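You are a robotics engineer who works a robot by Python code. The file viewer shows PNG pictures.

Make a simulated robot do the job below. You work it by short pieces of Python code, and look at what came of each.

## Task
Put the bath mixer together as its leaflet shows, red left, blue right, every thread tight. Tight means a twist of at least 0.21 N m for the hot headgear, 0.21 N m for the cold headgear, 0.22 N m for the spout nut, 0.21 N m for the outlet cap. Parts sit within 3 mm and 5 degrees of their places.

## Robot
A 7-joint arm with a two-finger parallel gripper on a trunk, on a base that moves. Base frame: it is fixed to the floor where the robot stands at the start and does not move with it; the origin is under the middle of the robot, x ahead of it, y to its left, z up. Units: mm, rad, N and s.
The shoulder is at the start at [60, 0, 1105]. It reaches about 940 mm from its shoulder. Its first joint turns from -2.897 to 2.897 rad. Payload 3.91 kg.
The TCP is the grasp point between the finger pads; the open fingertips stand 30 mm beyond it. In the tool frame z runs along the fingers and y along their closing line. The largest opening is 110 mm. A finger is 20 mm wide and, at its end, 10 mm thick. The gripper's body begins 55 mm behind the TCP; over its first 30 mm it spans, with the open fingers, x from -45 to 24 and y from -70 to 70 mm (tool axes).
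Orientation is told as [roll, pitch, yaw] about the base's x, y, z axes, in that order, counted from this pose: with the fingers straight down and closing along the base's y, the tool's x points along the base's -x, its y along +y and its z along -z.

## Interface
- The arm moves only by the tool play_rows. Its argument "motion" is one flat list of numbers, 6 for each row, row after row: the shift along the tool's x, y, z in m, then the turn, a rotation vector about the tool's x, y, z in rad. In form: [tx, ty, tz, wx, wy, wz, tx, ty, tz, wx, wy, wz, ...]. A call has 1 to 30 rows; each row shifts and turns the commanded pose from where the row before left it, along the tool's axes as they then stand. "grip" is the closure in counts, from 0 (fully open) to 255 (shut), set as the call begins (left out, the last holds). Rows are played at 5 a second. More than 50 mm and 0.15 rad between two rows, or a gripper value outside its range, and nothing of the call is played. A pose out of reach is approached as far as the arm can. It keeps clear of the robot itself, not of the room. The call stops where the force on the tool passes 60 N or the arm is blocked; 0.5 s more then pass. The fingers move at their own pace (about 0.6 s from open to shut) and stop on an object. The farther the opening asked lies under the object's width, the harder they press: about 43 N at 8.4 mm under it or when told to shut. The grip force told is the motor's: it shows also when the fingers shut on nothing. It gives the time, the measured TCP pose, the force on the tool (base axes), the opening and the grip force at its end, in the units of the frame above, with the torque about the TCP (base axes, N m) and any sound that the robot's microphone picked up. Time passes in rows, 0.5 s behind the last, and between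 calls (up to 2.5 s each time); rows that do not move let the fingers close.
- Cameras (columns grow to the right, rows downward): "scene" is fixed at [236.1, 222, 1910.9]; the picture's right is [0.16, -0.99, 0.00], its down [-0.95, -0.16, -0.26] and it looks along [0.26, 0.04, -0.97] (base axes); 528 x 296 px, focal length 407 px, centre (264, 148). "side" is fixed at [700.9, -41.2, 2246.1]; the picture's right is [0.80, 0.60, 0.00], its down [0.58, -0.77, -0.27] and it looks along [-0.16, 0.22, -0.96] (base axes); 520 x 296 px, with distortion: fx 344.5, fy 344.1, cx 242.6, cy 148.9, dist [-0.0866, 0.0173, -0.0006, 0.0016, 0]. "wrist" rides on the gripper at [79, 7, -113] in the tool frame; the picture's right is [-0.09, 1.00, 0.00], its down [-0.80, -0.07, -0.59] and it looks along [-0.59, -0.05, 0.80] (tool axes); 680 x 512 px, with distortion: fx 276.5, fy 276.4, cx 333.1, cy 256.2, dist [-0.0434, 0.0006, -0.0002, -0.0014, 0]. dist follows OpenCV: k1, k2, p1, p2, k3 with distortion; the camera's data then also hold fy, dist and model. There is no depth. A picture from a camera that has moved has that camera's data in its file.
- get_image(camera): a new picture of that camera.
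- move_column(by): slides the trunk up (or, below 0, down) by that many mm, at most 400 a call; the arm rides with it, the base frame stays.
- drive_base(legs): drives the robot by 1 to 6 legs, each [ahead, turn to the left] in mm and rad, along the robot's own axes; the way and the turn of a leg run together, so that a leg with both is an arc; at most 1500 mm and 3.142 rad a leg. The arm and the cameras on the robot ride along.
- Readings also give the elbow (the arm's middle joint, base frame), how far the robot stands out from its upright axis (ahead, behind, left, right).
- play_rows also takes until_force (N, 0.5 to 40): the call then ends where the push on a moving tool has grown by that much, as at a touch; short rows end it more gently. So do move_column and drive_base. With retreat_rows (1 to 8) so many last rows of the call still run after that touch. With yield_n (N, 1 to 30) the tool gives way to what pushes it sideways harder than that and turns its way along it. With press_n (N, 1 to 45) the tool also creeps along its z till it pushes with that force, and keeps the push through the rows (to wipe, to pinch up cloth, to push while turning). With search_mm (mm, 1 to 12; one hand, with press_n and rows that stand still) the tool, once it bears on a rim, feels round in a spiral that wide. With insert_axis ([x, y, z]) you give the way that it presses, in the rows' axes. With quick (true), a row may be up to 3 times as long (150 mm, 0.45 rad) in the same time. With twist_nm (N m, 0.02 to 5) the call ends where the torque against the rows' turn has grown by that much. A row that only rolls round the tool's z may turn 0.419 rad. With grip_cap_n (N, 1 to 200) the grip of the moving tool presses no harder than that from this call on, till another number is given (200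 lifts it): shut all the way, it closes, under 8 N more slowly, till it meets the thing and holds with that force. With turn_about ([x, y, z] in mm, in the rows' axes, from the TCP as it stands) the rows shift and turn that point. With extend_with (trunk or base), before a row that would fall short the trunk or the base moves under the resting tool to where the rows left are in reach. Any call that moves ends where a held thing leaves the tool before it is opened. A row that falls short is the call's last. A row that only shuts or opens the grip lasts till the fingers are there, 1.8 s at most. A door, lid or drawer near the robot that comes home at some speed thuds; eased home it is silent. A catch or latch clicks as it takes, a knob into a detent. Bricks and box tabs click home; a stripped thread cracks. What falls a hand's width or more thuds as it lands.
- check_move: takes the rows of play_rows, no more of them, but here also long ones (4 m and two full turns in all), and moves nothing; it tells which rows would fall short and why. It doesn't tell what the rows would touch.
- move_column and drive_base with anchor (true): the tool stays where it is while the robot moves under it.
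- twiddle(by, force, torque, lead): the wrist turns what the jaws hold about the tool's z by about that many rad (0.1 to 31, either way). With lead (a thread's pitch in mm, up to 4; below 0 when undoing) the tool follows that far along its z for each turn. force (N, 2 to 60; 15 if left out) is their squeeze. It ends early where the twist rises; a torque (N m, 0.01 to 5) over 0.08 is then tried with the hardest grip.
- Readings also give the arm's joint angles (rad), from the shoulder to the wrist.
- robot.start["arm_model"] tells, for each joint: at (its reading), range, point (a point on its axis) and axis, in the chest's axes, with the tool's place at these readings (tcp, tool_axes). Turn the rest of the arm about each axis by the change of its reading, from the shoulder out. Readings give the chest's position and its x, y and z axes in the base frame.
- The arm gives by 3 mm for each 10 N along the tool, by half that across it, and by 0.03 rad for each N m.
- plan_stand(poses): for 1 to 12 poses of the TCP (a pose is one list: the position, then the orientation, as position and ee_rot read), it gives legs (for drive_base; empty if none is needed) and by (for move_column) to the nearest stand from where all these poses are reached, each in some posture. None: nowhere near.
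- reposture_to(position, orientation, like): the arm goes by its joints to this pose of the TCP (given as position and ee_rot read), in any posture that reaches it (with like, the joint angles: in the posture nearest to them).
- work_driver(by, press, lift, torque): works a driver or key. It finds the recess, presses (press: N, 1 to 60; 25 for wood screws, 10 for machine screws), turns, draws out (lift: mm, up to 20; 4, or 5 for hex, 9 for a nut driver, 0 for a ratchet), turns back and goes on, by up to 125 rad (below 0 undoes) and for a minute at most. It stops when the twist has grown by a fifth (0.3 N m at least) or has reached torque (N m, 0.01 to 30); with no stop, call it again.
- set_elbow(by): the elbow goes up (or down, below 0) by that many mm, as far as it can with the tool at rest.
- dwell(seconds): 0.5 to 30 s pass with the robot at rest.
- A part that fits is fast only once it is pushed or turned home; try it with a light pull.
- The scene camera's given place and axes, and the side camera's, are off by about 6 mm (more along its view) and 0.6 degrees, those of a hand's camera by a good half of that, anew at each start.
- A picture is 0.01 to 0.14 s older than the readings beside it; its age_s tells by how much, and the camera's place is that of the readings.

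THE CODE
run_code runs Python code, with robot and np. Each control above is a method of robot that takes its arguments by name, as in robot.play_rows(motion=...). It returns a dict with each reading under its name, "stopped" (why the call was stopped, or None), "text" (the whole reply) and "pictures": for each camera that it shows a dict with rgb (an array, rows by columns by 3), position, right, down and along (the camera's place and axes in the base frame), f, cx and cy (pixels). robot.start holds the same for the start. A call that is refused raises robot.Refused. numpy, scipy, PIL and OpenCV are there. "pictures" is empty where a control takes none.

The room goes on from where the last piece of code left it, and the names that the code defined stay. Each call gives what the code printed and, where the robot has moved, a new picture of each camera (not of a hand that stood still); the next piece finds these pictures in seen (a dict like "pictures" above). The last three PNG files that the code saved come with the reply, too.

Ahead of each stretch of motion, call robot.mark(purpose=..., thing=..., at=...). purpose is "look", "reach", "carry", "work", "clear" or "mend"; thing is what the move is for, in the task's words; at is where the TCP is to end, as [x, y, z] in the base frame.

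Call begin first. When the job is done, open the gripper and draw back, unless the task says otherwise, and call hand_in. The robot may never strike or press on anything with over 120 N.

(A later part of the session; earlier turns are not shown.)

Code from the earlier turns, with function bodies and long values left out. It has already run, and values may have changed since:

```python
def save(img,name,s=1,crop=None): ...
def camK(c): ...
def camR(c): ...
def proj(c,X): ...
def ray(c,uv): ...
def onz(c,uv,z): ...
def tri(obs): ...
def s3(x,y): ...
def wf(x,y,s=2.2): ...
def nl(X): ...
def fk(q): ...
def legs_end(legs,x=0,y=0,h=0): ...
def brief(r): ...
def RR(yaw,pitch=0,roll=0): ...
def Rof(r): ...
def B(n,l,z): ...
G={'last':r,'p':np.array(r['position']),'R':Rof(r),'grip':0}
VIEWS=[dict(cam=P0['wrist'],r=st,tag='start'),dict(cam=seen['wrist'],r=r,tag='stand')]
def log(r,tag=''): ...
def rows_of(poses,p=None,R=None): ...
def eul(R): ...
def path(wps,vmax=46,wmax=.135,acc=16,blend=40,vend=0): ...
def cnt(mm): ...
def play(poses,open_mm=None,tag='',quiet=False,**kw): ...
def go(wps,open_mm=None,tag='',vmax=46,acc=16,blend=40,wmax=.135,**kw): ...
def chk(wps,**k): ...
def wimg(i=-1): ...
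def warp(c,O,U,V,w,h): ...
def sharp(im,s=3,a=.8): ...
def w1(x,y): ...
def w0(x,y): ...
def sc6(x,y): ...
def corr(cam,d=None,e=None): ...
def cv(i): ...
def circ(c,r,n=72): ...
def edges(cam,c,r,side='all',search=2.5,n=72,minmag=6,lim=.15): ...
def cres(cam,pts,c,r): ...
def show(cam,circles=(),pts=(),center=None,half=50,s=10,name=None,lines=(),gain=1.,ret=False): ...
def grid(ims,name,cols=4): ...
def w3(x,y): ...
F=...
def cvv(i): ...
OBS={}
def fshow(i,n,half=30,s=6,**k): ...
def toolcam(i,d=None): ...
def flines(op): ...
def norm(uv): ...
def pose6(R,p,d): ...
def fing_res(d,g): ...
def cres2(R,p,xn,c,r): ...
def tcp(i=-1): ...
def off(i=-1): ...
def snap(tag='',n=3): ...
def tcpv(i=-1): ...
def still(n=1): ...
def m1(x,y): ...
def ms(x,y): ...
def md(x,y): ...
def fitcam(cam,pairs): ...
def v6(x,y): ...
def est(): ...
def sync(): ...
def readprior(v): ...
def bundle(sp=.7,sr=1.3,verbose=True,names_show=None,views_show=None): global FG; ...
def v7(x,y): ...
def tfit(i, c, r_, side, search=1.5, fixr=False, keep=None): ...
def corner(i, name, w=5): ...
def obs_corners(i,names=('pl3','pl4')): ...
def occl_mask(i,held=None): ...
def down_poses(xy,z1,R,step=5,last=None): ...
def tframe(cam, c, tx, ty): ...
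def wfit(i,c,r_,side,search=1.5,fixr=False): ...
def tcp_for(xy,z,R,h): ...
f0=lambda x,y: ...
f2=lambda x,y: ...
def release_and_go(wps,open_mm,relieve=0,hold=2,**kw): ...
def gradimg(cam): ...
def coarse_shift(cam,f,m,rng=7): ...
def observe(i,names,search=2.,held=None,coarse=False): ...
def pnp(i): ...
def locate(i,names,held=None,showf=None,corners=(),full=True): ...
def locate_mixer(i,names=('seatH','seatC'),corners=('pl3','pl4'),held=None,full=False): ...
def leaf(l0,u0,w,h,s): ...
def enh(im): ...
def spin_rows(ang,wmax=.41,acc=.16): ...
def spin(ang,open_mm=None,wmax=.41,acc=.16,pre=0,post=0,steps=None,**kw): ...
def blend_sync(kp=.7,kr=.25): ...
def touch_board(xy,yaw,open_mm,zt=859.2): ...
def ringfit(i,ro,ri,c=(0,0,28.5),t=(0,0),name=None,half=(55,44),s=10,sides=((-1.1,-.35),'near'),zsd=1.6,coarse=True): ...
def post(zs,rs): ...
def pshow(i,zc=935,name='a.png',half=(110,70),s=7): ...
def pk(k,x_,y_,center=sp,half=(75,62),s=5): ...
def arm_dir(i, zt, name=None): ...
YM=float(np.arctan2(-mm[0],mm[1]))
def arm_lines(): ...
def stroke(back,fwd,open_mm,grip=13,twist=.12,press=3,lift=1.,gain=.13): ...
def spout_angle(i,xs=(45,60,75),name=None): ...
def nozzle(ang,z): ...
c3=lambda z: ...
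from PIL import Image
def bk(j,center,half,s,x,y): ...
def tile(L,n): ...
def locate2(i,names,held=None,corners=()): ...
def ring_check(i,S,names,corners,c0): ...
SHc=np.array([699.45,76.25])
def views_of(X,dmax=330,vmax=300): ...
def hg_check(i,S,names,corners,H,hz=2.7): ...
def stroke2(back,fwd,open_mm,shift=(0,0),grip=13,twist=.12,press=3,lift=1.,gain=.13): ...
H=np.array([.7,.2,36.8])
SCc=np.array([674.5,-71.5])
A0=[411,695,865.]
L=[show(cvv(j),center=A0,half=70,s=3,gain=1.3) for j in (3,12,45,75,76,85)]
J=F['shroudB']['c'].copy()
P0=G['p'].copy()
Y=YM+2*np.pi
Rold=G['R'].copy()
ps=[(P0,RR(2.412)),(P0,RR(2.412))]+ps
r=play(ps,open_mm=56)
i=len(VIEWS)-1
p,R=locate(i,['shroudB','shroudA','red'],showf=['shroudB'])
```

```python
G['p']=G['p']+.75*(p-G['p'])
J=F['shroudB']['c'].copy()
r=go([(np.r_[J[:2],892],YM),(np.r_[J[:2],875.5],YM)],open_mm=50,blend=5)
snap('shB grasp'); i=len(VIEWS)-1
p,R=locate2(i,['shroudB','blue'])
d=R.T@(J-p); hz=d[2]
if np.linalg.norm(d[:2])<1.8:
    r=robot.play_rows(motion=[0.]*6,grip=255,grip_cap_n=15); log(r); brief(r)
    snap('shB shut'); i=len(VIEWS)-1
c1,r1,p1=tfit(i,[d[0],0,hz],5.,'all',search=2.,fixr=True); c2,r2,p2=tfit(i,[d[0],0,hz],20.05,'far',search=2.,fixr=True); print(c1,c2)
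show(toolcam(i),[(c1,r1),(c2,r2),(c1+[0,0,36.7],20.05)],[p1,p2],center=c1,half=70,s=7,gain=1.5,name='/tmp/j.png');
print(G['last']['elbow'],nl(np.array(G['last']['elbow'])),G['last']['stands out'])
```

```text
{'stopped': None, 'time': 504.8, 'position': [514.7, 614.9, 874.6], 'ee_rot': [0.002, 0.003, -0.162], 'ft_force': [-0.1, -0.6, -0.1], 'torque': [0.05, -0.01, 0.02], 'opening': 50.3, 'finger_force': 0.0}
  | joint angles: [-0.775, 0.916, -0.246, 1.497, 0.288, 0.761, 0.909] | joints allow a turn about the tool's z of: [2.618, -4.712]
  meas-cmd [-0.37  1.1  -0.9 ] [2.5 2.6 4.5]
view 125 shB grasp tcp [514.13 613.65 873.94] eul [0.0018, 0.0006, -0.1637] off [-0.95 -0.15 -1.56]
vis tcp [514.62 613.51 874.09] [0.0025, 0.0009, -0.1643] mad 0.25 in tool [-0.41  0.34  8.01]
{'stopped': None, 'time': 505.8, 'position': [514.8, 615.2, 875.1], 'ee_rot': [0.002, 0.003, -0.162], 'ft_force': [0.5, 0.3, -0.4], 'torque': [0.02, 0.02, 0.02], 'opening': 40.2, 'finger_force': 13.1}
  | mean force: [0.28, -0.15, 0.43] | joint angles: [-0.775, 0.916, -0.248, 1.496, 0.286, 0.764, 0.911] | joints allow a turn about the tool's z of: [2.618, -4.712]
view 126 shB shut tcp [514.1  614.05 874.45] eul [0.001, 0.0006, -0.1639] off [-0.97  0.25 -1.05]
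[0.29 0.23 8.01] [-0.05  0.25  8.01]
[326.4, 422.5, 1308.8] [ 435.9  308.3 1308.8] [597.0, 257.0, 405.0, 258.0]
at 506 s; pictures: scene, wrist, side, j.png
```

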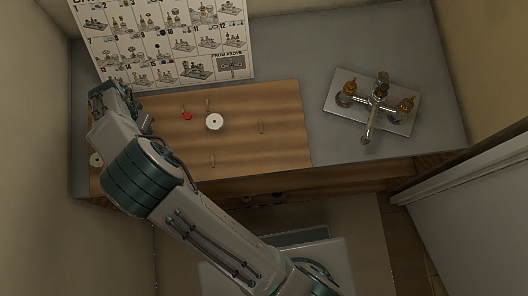

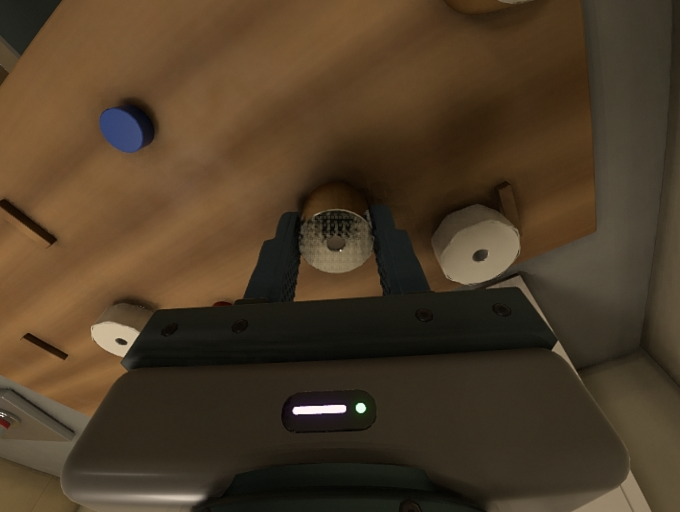

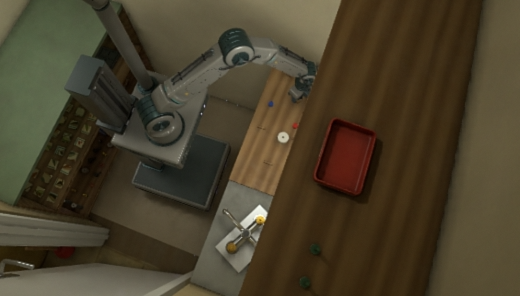

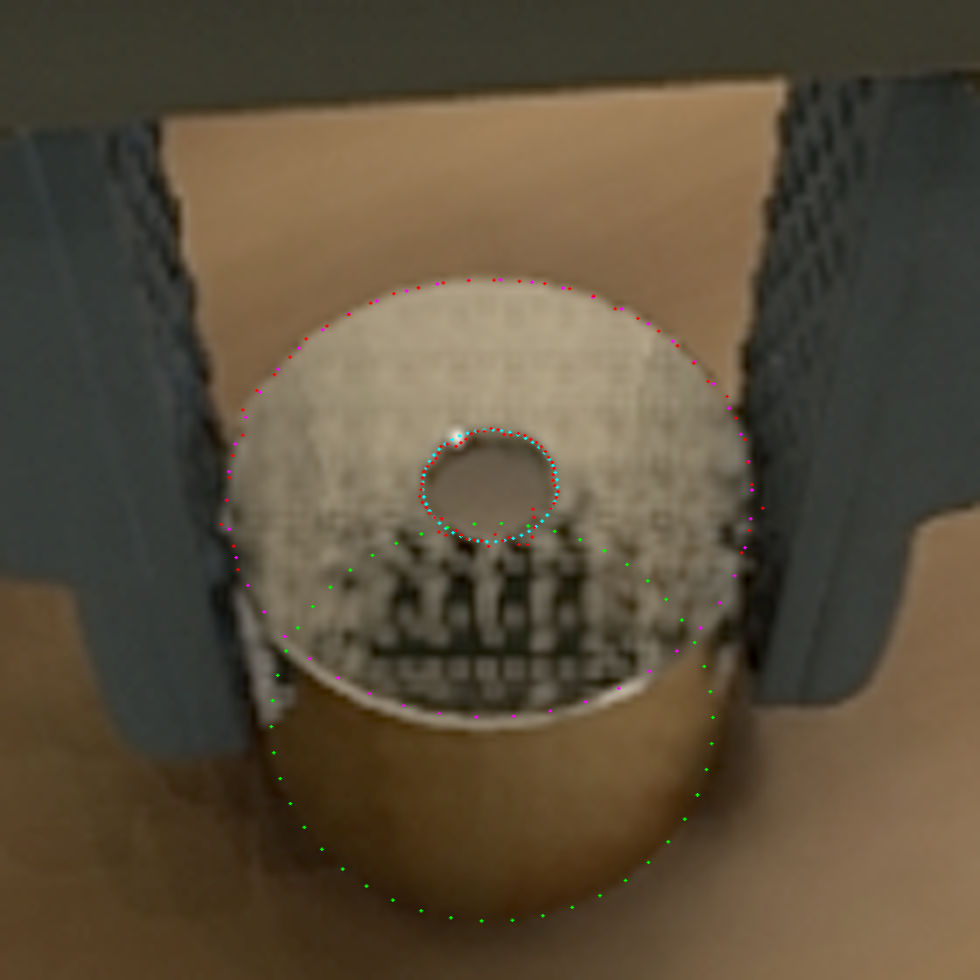

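```python
F['spH']=dict(c=np.r_[SHc,970.7],r=[3.97],sides=['all']); F['bandH']=dict(c=np.r_[SHc,933.8],r=[10.9],sides=['all'])
for s_ in (2.5,1.3):
    for j in (116,117,118,119,120,121,122): observe(j,['spH','bandH'],s_)
    bundle(verbose=False)
print(F['spH'],F['bandH'])
H=np.array([.2,.24,12.]); HZ=8.2
robot.mark(purpose='carry',thing='first chrome shroud, over the cold headgear',at=[float(SCc[0]),float(SCc[1]),945.])
Rv=RR(YM); t=tcp_for(SCc,986.5,Rv,H)
r=go([(np.r_[G['p'][:2],985],YM),(np.r_[640,120,1042],YM),(np.r_[t[:2],1042],YM),(t,YM)],blend=24)
snap('shB over'); i=len(VIEWS)-1
def sh_check(i,S,names,corners,H,hz,ro=20.05,rh=5.,L=36.7):
    p,R=locate_mixer(i,names=names,corners=corners,held=(ro+1,hz,hz+L))
    c1,r1,p1=tfit(i,[H[0],H[1],hz],ro,'far',search=2.,fixr=True); c2,r2,p2=tfit(i,[H[0],H[1],hz],rh,'all',search=1.5,fixr=True); print('in tool',c1,c2)
    w=p+R@H; print('hole',w,'err',w[:2]-S); S3=np.r_[S,907.]
    show(cvv(i),[(p+R@c2,rh),(p+R@c1,ro),(np.r_[S,970.7],4),(np.r_[S,900.3],16),(np.r_[S,899],17.5),(np.r_[S,922],16)],center=w-[0,0,25],half=(55,65),s=7,gain=1.4,name='/tmp/j.png')
    return p,R,w
p,R,w=sh_check(i,SCc,('knob','bandH','spH'),('pl1','pl2'),H,HZ)
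```

```text
{'c': array([699.98,  73.96, 972.71]), 'r': [np.float64(4.019152485769291)], 'sides': ['all'], 'sd': array([0.4 , 1.32, 0.76])} {'c': array([700.32,  73.75, 935.94]), 'r': [np.float64(10.805964481219963)], 'sides': ['all'], 'sd': array([0.45, 1.52, 1.15])}
{'stopped': None, 'time': 510.7, 'position': [674.4, -70.4, 984.8], 'ee_rot': [0.002, 0.003, -0.162], 'ft_force': [0.2, -0.1, -0.3], 'torque': [0.0, -0.01, 0.0], 'opening': 40.2, 'finger_force': 12.7}
  | joint angles: [0.421, 0.674, -0.433, 1.656, 0.344, 0.89, -0.49] | joints allow a turn about the tool's z of: [4.014, -3.491]
  meas-cmd [-0.26  1.37 -1.7 ] [2.5 2.6 4.5]
view 127 shB over tcp [674.44 -71.13 983.17] eul [0.0013, 0.0003, -0.164] off [-0.22  0.64 -3.33]
vis tcp [675.8  -71.01 983.61] [0.0022, 0.001, -0.1667] EV [ 0.58  1.4   0.41 -0.79  0.97 -2.69] mad 0.65 {'knob': [-1.0, -0.5], 'bandH': [1.5, -3.5], 'spH': [2.0, -3.5]}
in tool [-0.06 -0.05  8.2 ] [0.45 0.16 8.2 ]
hole [675.63 -70.71 971.61] err [1.13 0.79]
at 511 s; pictures: scene, wrist, side, j.png
```

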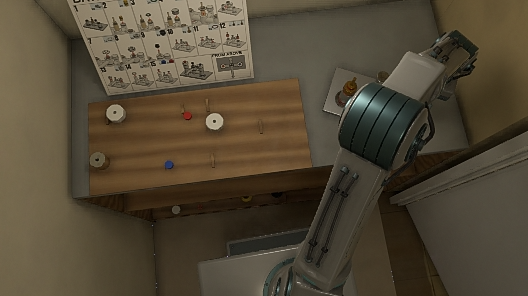

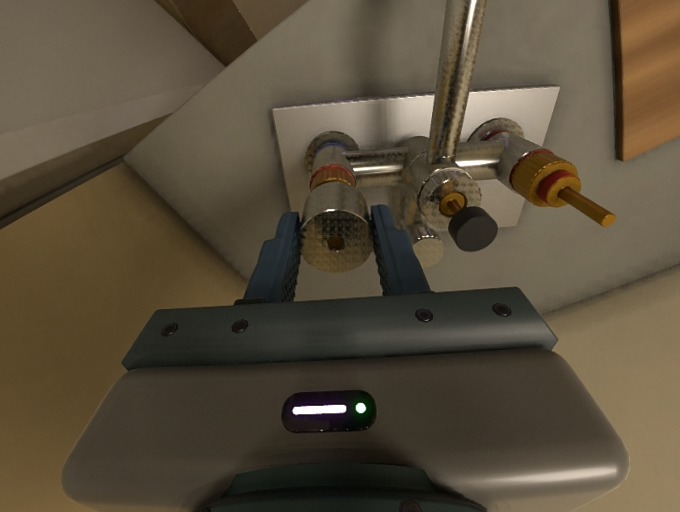

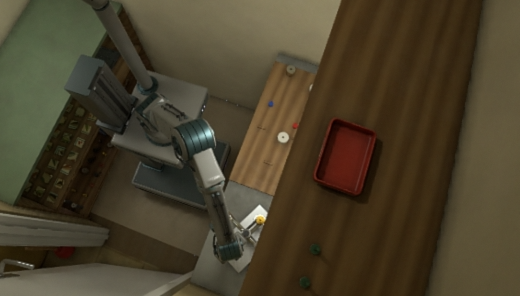

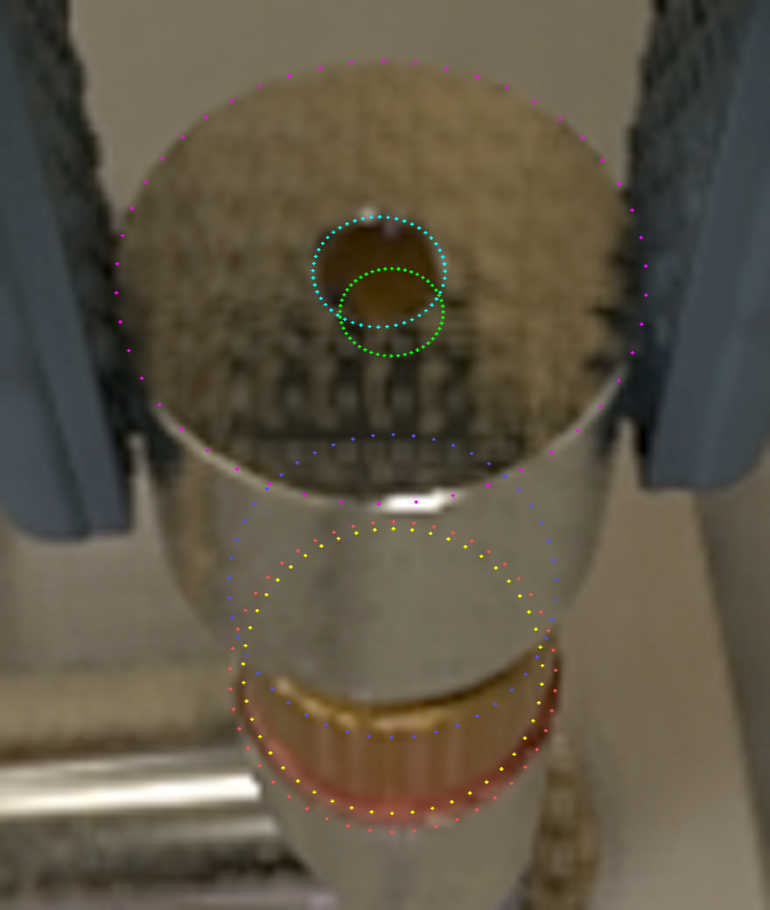

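```python
F['spH']['c']=np.r_[SHc,971.2]; F['bandH']['c']=np.r_[SHc,934.]
for k in [k for k in OBS if k[0]==127]: OBS.pop(k)
p,R=locate(127,['knob','capT'],(21,8,45),[],('pl1','pl2'),False)
for s_ in (2.,1.3):
    observe(127,['spH','bandH','knob','capT'],s_,(21,8,45)); bundle(verbose=False)
print(F['spH'],F['bandH'])
p,R,w=sh_check(127,SCc,('knob','bandH','spH','capT'),('pl1','pl2'),H,HZ)
```

```text
vis tcp [674.85 -70.31 983.87] [0.0012, 0.0008, -0.1639] EV [ 0.9   0.64 -0.45 -0.45  0.02  0.18] mad 0.08 {'knob': [-1.0, -0.5], 'capT': [-0.5, -1.5]}
{'c': array([699.35,  76.08, 971.58]), 'r': [np.float64(4.060794239034111)], 'sides': ['all'], 'sd': array([0.1 , 0.17, 0.33])} {'c': array([699.61,  76.17, 934.15]), 'r': [np.float64(10.962393002906225)], 'sides': ['all'], 'sd': array([0.1 , 0.18, 0.35])}
vis tcp [674.81 -70.35 983.91] [0.0014, 0.0007, -0.164] EV [ 0.84  0.63 -0.5  -0.41 -0.04  0.02] mad 0.14 {'knob': [-1.0, -0.5], 'bandH': [-0.5, -0.5], 'spH': [-1.0, -0.5], 'capT': [-0.5, -1.5]}
in tool [-0.06 -0.04  8.2 ] [0.46 0.17 8.2 ]
hole [674.65 -70.07 971.91] err [0.15 1.43]
at 511 s; pictures: j.png
```

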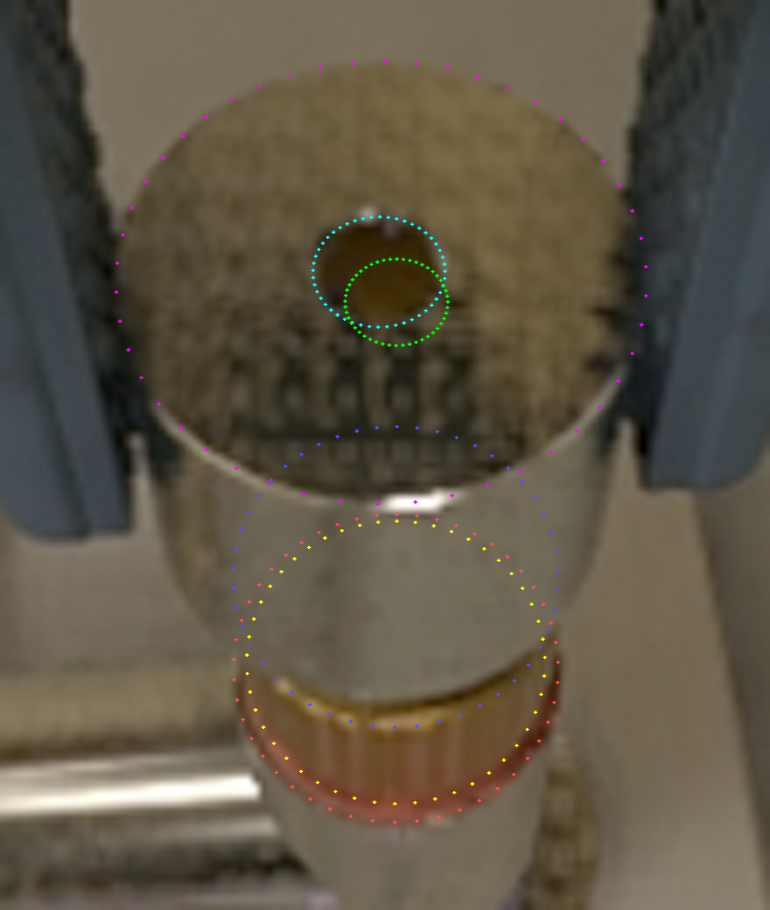

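```python
G['p'][2]=p[2]+.5
P0=G['p']+[-.1,-1.25,0]
ps=[(P0,G['R'])]+[(P0-[0,0,d_],G['R']) for d_ in np.r_[1.5,4,np.arange(8,48,4.5)]]
r=play(ps,until_force=4)
G['p'][2]=r['position'][2]-.5
snap('shB down'); i=len(VIEWS)-1
p,R,w=sh_check(i,SCc,('knob','bandH','spH','capT'),('pl1','pl2'),H,HZ)
print('top',(p+R@[0,0,HZ])[2])
```

```text
{'stopped': "stopped in row 12: the force on the tool changed by as much as was asked; the commanded pose now lies on the row's line, as far along as the tool got", 'time': 513.7, 'position': [674.9, -71.3, 947.4], 'ee_rot': [0.002, 0.003, -0.162], 'ft_force': [-0.6, 1.0, -0.5], 'torque': [-0.02, 0.02, 0.0], 'opening': 40.2, 'finger_force': 13.6}
  | joint angles: [0.443, 0.731, -0.403, 1.672, 0.368, 0.817, -0.511] | joints allow a turn about the tool's z of: [4.014, -3.491] | stopped in row 12: the force on the tool changed by as much as was asked; the commanded pose now lies on the row's line, as far along as the tool got
  meas-cmd [0.34 1.72 6.99] [2.5 2.6 4.5]
view 128 shB down tcp [674.29 -70.9  945.65] eul [0.0006, 0.0006, -0.164] off [-0.26  2.12 -1.25]
vis tcp [674.97 -71.69 946.46] [0.0011, 0.0009, -0.1642] EV [-0.62  1.21 -0.15 -0.3  -0.23 -0.44] mad 0.17 {'knob': [2.0, -2.0], 'bandH': [1.5, -1.5], 'spH': [4.0, -2.5], 'capT': [0.5, -4.5]}
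in tool [0.1  0.19 8.2 ] [-0.17  0.21  8.2 ]
hole [674.81 -71.4  934.46] err [0.31 0.1 ]
top 938.2637763329756
at 514 s; pictures: scene, wrist, side, j.png
```

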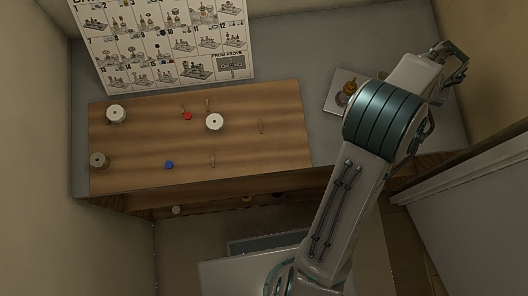

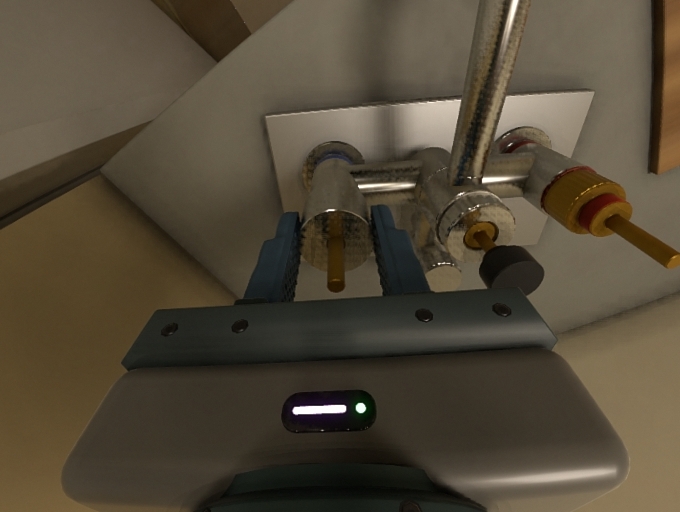

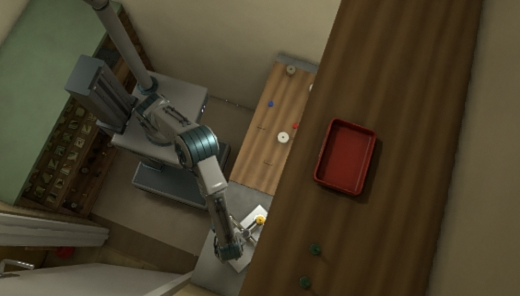

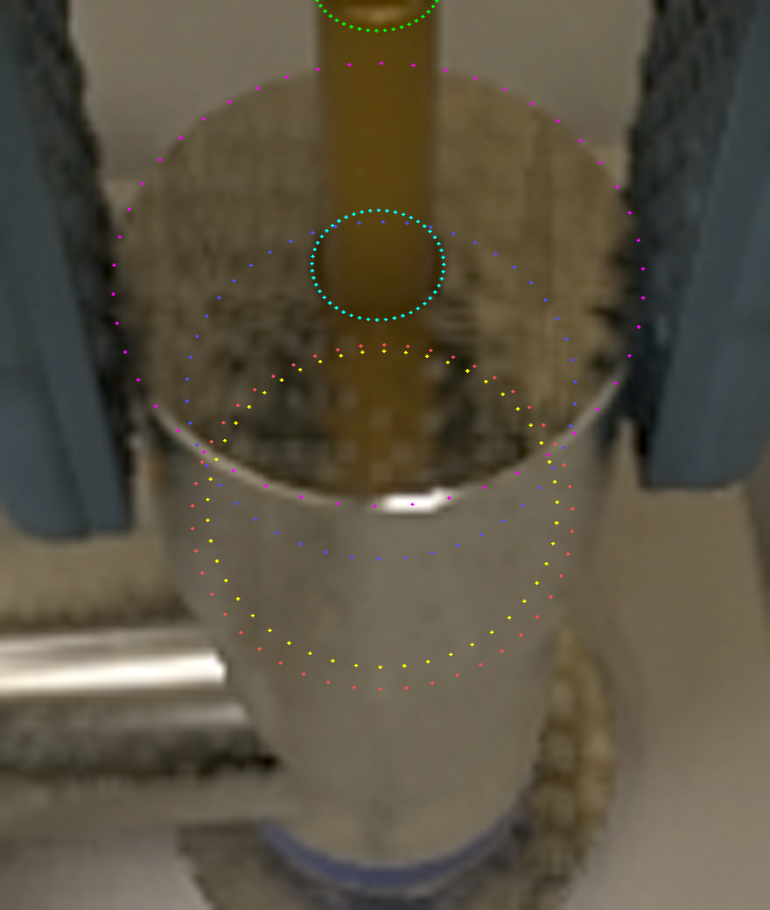

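```python
G['p']=np.r_[p[:2],946.5]
robot.mark(purpose='work',thing='first chrome shroud (press home)',at=[float(SCc[0]),float(SCc[1]),946.])
r=play([(G['p']-[0,0,d_],G['R']) for d_ in (1.5,3,4.5,6,7)],until_force=12)
G['p'][2]=r['position'][2]-.8
snap('shB pressed'); i=len(VIEWS)-1
p,R,w=sh_check(i,SCc,('knob','bandH','spH','capT'),('pl1','pl2'),H,HZ)
print('top',(p+R@[0,0,HZ])[2]); print(nl(F['shroudA']['c']))
print(robot.start.keys())
```

```text
{'stopped': None, 'time': 514.9, 'position': [674.8, -71.3, 945.7], 'ee_rot': [0.0, -0.004, -0.162], 'ft_force': [-1.4, 2.1, 11.8], 'torque': [0.01, 0.01, 0.05], 'opening': 40.2, 'finger_force': 13.3}
  | joint angles: [0.445, 0.733, -0.401, 1.672, 0.37, 0.81, -0.515] | joints allow a turn about the tool's z of: [4.014, -3.491]
  meas-cmd [-0.17  0.39  6.2 ] [-0.7 -3.9  4.5]
view 129 shB pressed tcp [674.23 -70.82 944.35] eul [0.0007, -0.0032, -0.1635] off [-0.74  0.87 -0.55]
vis tcp [675.05 -71.58 945.47] [0.0002, -0.0031, -0.1635] EV [-0.46  1.47 -0.31 -0.11  0.46  0.3 ] mad 0.22 {'knob': [1.5, -3.0], 'bandH': [0.5, -2.0], 'spH': [3.0, -3.5], 'capT': [1.0, -5.5]}
in tool [-0.52  0.22  8.2 ] [-0.78  0.15  8.2 ]
hole [674.93 -71.31 933.47] err [0.43 0.19]
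top 937.2664228936818
[602.2 549.9 865.5]
dict_keys(['stopped', 'text', 'time', 'position', 'ee_rot', 'ft_force', 'torque', 'opening', 'finger_force', 'joint angles', 'elbow', 'trunk travel left (down, up)', 'robot x, y, heading', 'stands out', 'chest position', 'chest axes', 'pictures', 'arm_model'])
at 515 s; pictures: scene, wrist, side, j.png
```

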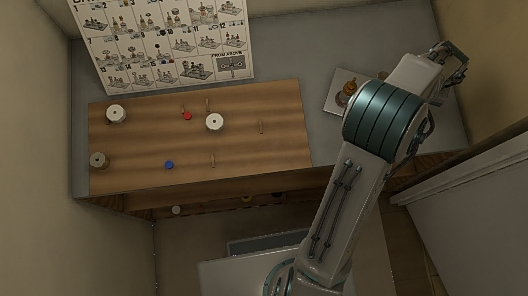

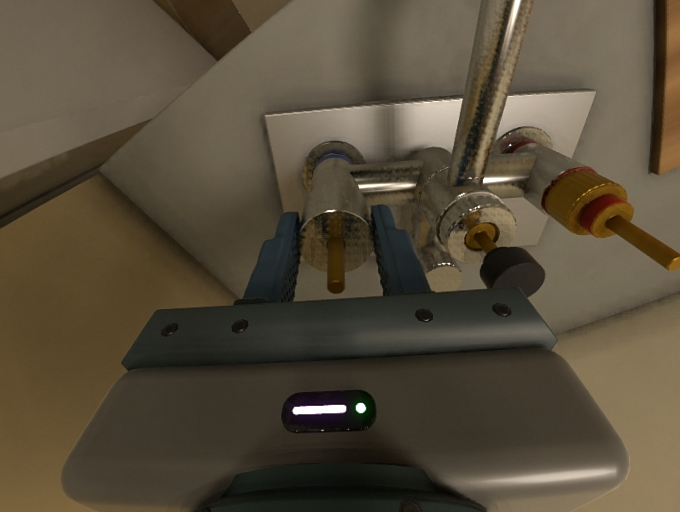

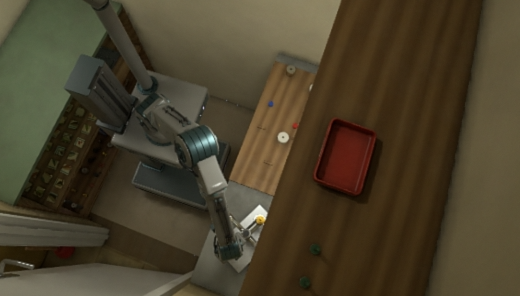

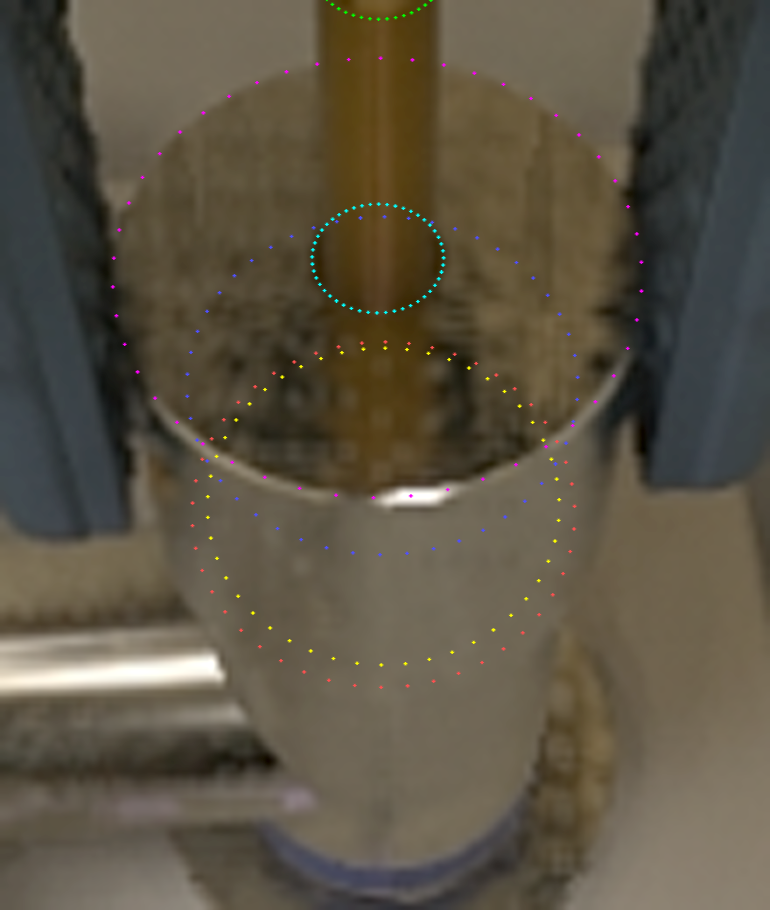

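```python
G['p'][2]=939.5
hd=.332; lf=np.array([-np.sin(hd),np.cos(hd)]); O=np.array([118.6,114.4])
for j in (3,4,12,13,45,75,76,85,86,96,97,102,124,125):
    rr=VIEWS[j]['r']; p_=np.array(rr['position']); print(j,'yaw',rr['ee_rot'][2],'tcp left',round((p_[:2]-O)@lf),'elbow left',round((np.array(rr['elbow'])[:2]-O)@lf),'stands left',rr['stands out'][2],'extra',round(rr['stands out'][2]-(p_[:2]-O)@lf),np.round(rr['joint angles'],2))
print('shroudA left',(F['shroudA']['c'][:2]-O)@lf)
# wall foot / corner from the pictures
for j,uvs in ((125,[(672,30),(665,130),(655,250),(643,345)]),(86,[(608,40),(611,150),(612,280),(608,395)]),(76,[(632,5),(590,130),(550,230),(520,280)])):
    print(j,[nl(onz(cvv(j),np.array(uv,float),819.)).round().tolist() for uv in uvs])
print(tri([(cvv(125),np.array([643,347.])),(cvv(86),np.array([608,400.])),(cvv(124),np.array([622,326.]))]))
Image.fromarray(np.hstack([VIEWS[125]['cam']['rgb'],VIEWS[86]['cam']['rgb']])).save('/tmp/j.png')
```

```text
3 yaw 0.798 tcp left 398 elbow left 150 stands left 453.0 extra 55 [-0.46  0.78  0.47  1.63 -0.45  0.83  0.66]
4 yaw 0.798 tcp left 394 elbow left 167 stands left 452.0 extra 58 [-0.49  0.88  0.42  1.64 -0.49  0.73  0.68]
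12 yaw -0.169 tcp left 337 elbow left 164 stands left 399.0 extra 62 [-0.59  0.7   0.21  1.91 -0.25  0.56  1.47]
13 yaw -0.169 tcp left 337 elbow left 176 stands left 400.0 extra 63 [-0.62  0.76  0.18  1.91 -0.26  0.49  1.48]
45 yaw 0.291 tcp left 343 elbow left 190 stands left 397.0 extra 54 [-0.69  0.76  0.02  1.76 -0.01  0.62  0.75]
75 yaw 0.3 tcp left 402 elbow left 213 stands left 457.0 extra 55 [-0.71  0.89  0.04  1.46 -0.04  0.78  0.8 ]
76 yaw 0.3 tcp left 404 elbow left 221 stands left 457.0 extra 53 [-0.71  0.94  0.04  1.46 -0.04  0.74  0.8 ]
85 yaw -0.166 tcp left 378 elbow left 210 stands left 441.0 extra 63 [-0.83  0.72  0.    1.83  0.    0.59  1.33]
86 yaw -0.166 tcp left 380 elbow left 218 stands left 442.0 extra 62 [-0.83  0.75 -0.    1.82  0.    0.58  1.33]
96 yaw 0.051 tcp left 284 elbow left 159 stands left 339.0 extra 55 [-0.49  0.95 -0.04  1.36  0.04  0.83  0.73]
97 yaw 0.051 tcp left 282 elbow left 159 stands left 338.0 extra 56 [-0.49  0.99 -0.04  1.36  0.04  0.8   0.72]
102 yaw 1.353 tcp left 212 elbow left 81 stands left 266.0 extra 54 [-0.26  0.71  0.23  1.88 -0.28  0.58 -0.36]
124 yaw -0.162 tcp left 340 elbow left 217 stands left 402.0 extra 62 [-0.78  0.86 -0.26  1.52  0.28  0.8   0.92]
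125 yaw -0.162 tcp left 344 elbow left 224 stands left 404.0 extra 60 [-0.78  0.92 -0.25  1.5   0.29  0.76  0.91]
shroudA left 459.1917720096147
125 [[676.0, 636.0, 819.0], [733.0, 635.0, 819.0], [838.0, 636.0, 819.0], [990.0, 639.0, 819.0]]
86 [[529.0, 638.0, 819.0], [594.0, 637.0, 819.0], [723.0, 637.0, 819.0], [970.0, 639.0, 819.0]]
76 [[539.0, 636.0, 819.0], [593.0, 637.0, 819.0], [657.0, 638.0, 819.0], [701.0, 631.0, 819.0]]
(array([773.33, 910.11, 813.03]), [array([-1.4, -0.4]), array([-0. ,  0.2]), array([1.3, 0.1])])
at 515 s; pictures: j.png
```

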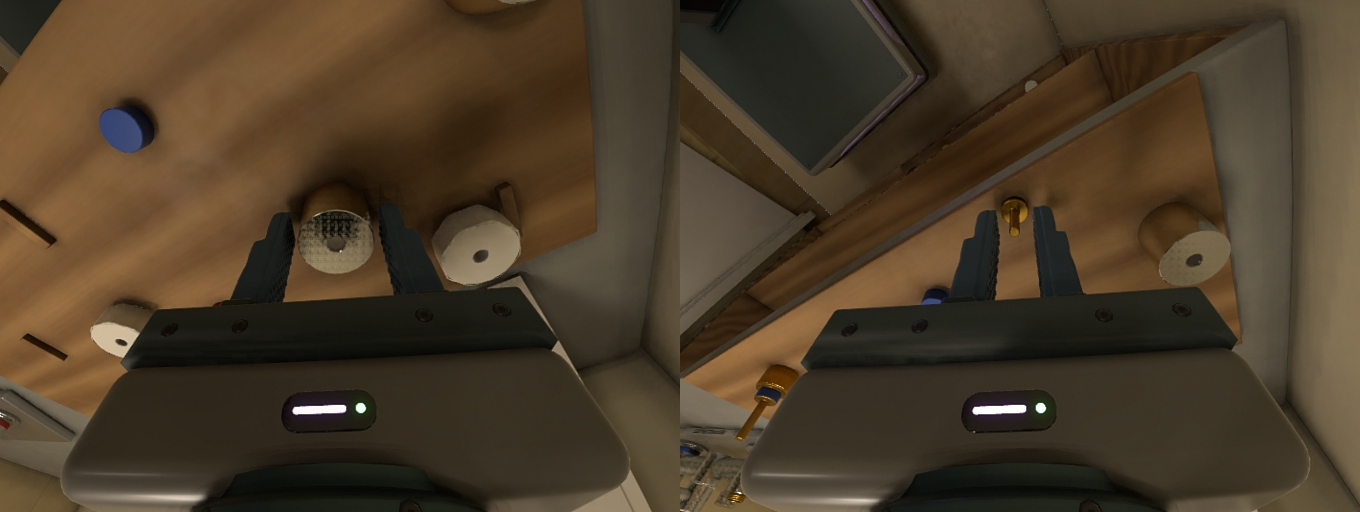

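```python
J=F['shroudA']['c'].copy(); YA=1.868
robot.mark(purpose='reach',thing='second chrome shroud',at=[float(J[0]),float(J[1]),875.5])
P0=G['p']+[0,0,6.5]
Pold=G['p'].copy(); G['p']=P0.copy()
ps=path([(np.r_[P0[:2],1030],YM),(np.r_[640,60,1030],None),(np.r_[J[:2]+[25,-60],975],YA),(np.r_[J[:2],950],YA),(np.r_[J[:2],902],YA)],blend=22)
G['p']=Pold
ps=[(P0,G['R'])]*2+ps
print(len(ps),[q[0].round().tolist() for q in ps[3:12]])
r=play(ps,open_mm=56)
print(r['stands out'])
snap('shA hover'); i=len(VIEWS)-1
p,R=locate(i,['shroudA','blue','red'],showf=['shroudA'])
fshow(i,'shroudA',half=60,s=7,gain=1.4,name='/tmp/j.png');
```

```text
26 [[675.0, -72.0, 983.0], [674.0, -67.0, 1023.0], [663.0, -26.0, 1030.0], [652.0, 16.0, 1030.0], [640.0, 59.0, 1030.0], [626.0, 101.0, 1026.0], [612.0, 142.0, 1022.0], [597.0, 184.0, 1018.0], [583.0, 225.0, 1014.0]]
{'stopped': None, 'time': 520.4, 'position': [413.9, 702.6, 905.3], 'ee_rot': [-0.003, -0.002, 1.867], 'ft_force': [0.1, -1.0, -0.2], 'torque': [0.01, 0.02, 0.01], 'opening': 56.4, 'finger_force': 0.2}
  | joint angles: [-0.742, 0.918, 0.15, 1.365, -0.157, 0.867, -0.597] | joints allow a turn about the tool's z of: [4.363, -2.793]
  meas-cmd [-0.7   0.44  3.3 ] [ 2.8 -2.3 -1. ]
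[531.0, 257.0, 514.0, 258.0]
view 130 shA hover tcp [413.96 703.81 903.86] eul [-0.0023, -0.0018, 1.8641] off [-0.63  1.65  1.86]
vis tcp [414.62 703.04 904.19] [-0.0028, -0.0016, 1.8648] EV [-0.48 -0.49 -0.79 -0.2   0.01  0.85] mad 0.13 {'shroudA': [1.0, 1.0]}
  shroudA [414.54 702.15 865.53] [20.18  4.88] +- [0.18 0.22 0.33] in tool [ 0.89  0.44 38.65]
at 520 s; pictures: scene, wrist, side, j.png
```

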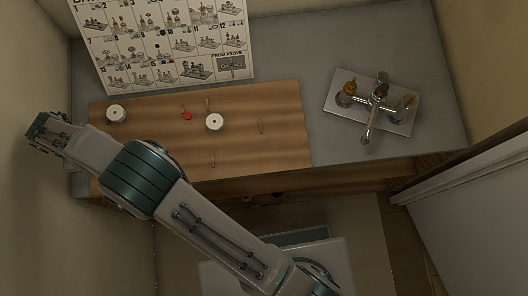

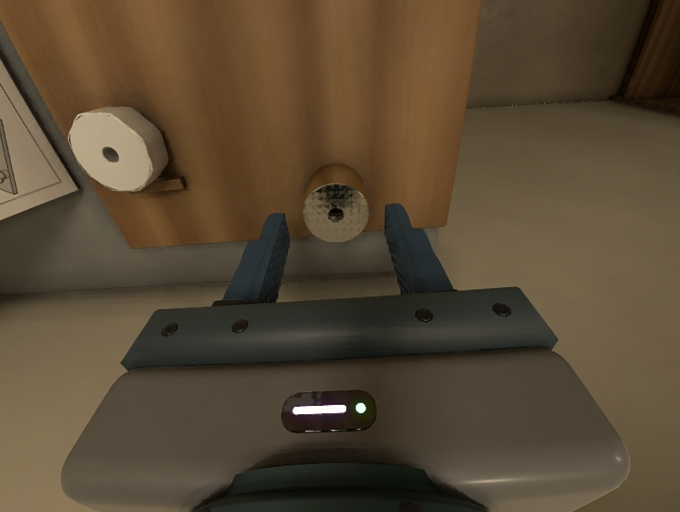

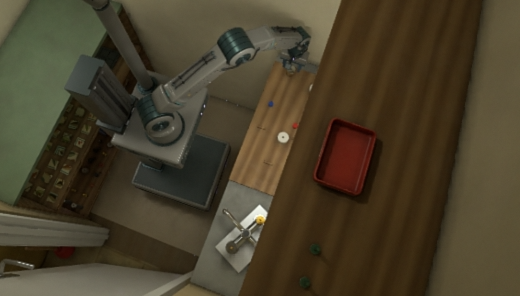

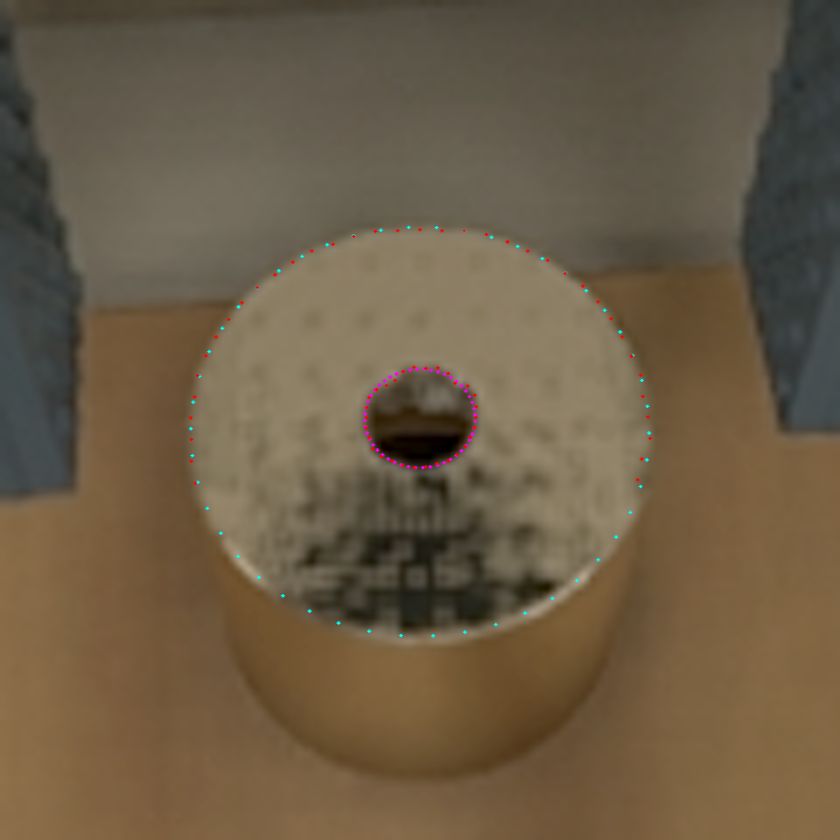

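```python
G['p']=G['p']+.7*(p-G['p'])
J=F['shroudA']['c'].copy()
r=go([(np.r_[J[:2],874.5],YA)],open_mm=50,blend=5)
snap('shA grasp'); i=len(VIEWS)-1
p,R=locate2(i,['shroudA'])
d=R.T@(J-p); hz=d[2]
if np.linalg.norm(d[:2])<2.:
    r=robot.play_rows(motion=[0.]*6,grip=255,grip_cap_n=15); log(r); brief(r)
    snap('shA shut'); i=len(VIEWS)-1
c1,r1,p1=tfit(i,[d[0],0,hz],4.9,'all',search=2.,fixr=True); c2,r2,p2=tfit(i,[d[0],0,hz],20.15,'far',search=2.,fixr=True); print(c1,c2)
show(toolcam(i),[(c1,r1),(c2,r2),(c1+[0,0,36.7],20.05)],[p1,p2],center=c1,half=70,s=7,gain=1.5,name='/tmp/j.png');
```

```text
{'stopped': None, 'time': 521.3, 'position': [414.2, 703.7, 875.3], 'ee_rot': [-0.001, -0.001, 1.867], 'ft_force': [-0.1, 0.2, 0.4], 'torque': [0.01, -0.02, 0.04], 'opening': 50.5, 'finger_force': 0.0}
  | joint angles: [-0.747, 0.967, 0.145, 1.361, -0.164, 0.826, -0.59] | joints allow a turn about the tool's z of: [4.363, -2.793]
  meas-cmd [-0.34  1.55  0.8 ] [ 1.2 -0.7 -1. ]
view 131 shA grasp tcp [412.76 704.78 874.58] eul [-0.0011, -0.001, 1.8642] off [-1.78  2.63  0.08]
vis tcp [413.74 703.42 874.81] [-0.0011, -0.0006, 1.865] mad 0.28 in tool [ 1.46 -0.38  9.29]
{'stopped': None, 'time': 522.5, 'position': [414.2, 703.7, 875.8], 'ee_rot': [-0.003, -0.001, 1.867], 'ft_force': [0.7, 0.3, 0.4], 'torque': [0.0, -0.04, 0.02], 'opening': 40.2, 'finger_force': 13.0}
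  | mean force: [-0.18, -0.19, 0.27] | joint angles: [-0.747, 0.967, 0.145, 1.361, -0.164, 0.826, -0.59] | joints allow a turn about the tool's z of: [4.363, -2.793]
view 132 shA shut tcp [412.69 704.74 875.05] eul [-0.0013, -0.0005, 1.8643] off [-1.85  2.59  0.55]
[2.54 0.47 9.29] [2.47 0.25 9.29]
at 523 s; pictures: scene, wrist, side, j.png
```

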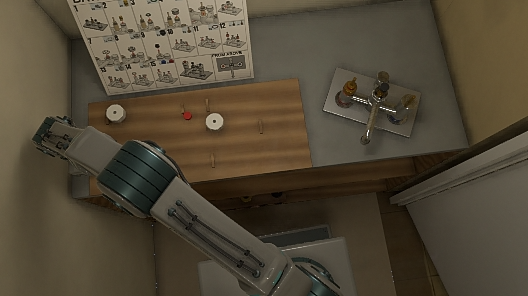

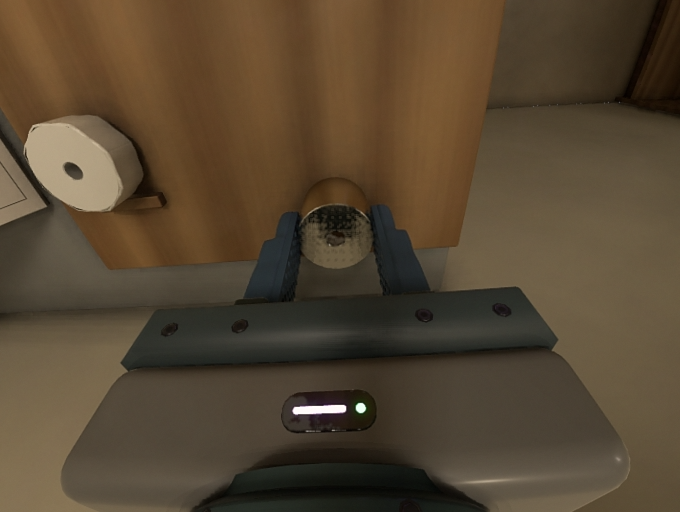

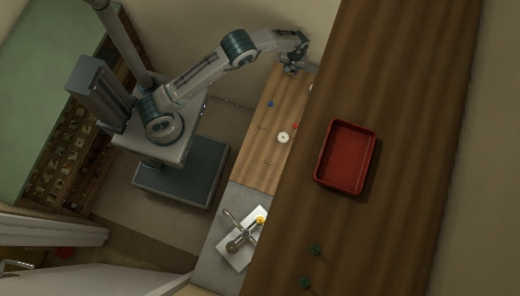

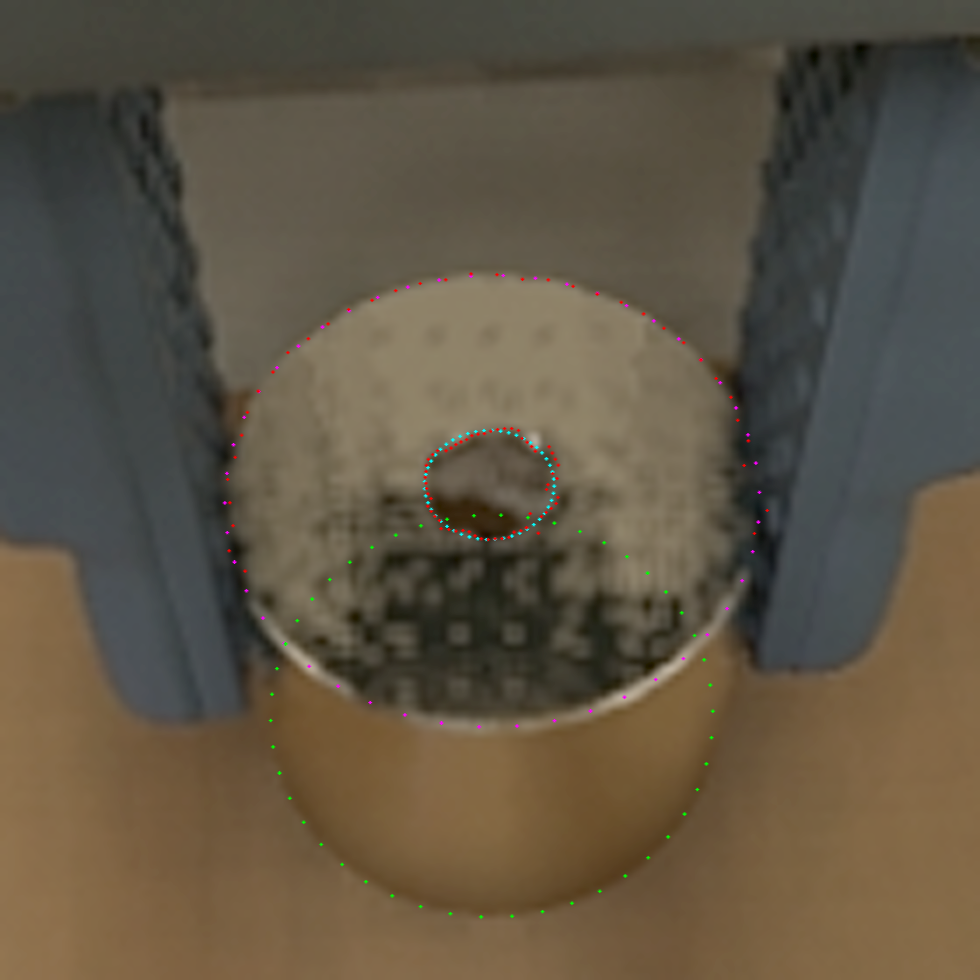

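```python
HZ=9.6; H=np.array([2.35,.3,HZ+3.8])
SHc=np.array([699.45,76.1])
robot.mark(purpose='carry',thing='second chrome shroud, over the hot headgear',at=[float(SHc[0]),float(SHc[1]),948.])
Rv=RR(YM); t=tcp_for(SHc,989,Rv,H)
r=go([(np.r_[G['p'][:2],945],YA),(np.r_[G['p'][:2]+[25,-60],985],YA),(np.r_[t[:2],1044],YM),(t,YM)],blend=22)
snap('shA over'); i=len(VIEWS)-1
F['spC']=dict(c=np.r_[SCc,971.5],r=[4.02],sides=['all']); F['shC']=dict(c=np.r_[SCc,938.2],r=[20.1],sides=['far'])
p,R,w=sh_check(i,SHc,('knob','capT','spC'),('pl1','pl2'),H,HZ,ro=20.15,rh=4.9)
```

```text
{'stopped': None, 'time': 527.3, 'position': [701.5, 74.4, 988.1], 'ee_rot': [0.001, -0.003, -0.163], 'ft_force': [0.6, -0.1, -1.0], 'torque': [0.03, -0.02, 0.03], 'opening': 40.2, 'finger_force': 12.6}
  | joint angles: [0.187, 0.628, -0.367, 1.703, 0.284, 0.86, -0.178] | joints allow a turn about the tool's z of: [3.665, -3.84]
  meas-cmd [-0.22 -1.01 -0.9 ] [ 0.5 -3.1  3.5]
view 133 shA over tcp [700.98  72.76 987.34] eul [0.0004, -0.0043, -0.167] off [-0.74 -2.66 -1.66]
vis tcp [700.98  74.3  988.06] [0.0024, -0.0042, -0.1644] EV [ 1.06  0.16 -0.8  -0.28 -3.13  0.93] mad 0.13 {'knob': [-1.0, 0.0], 'capT': [-1.5, -0.5], 'spC': [-1.0, 0.0]}
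in tool [2.31 0.19 9.6 ] [ 2.4  -0.08  9.6 ]
hole [698.78  75.   974.65] err [-0.67 -1.1 ]
at 527 s; pictures: scene, wrist, side, j.png
```

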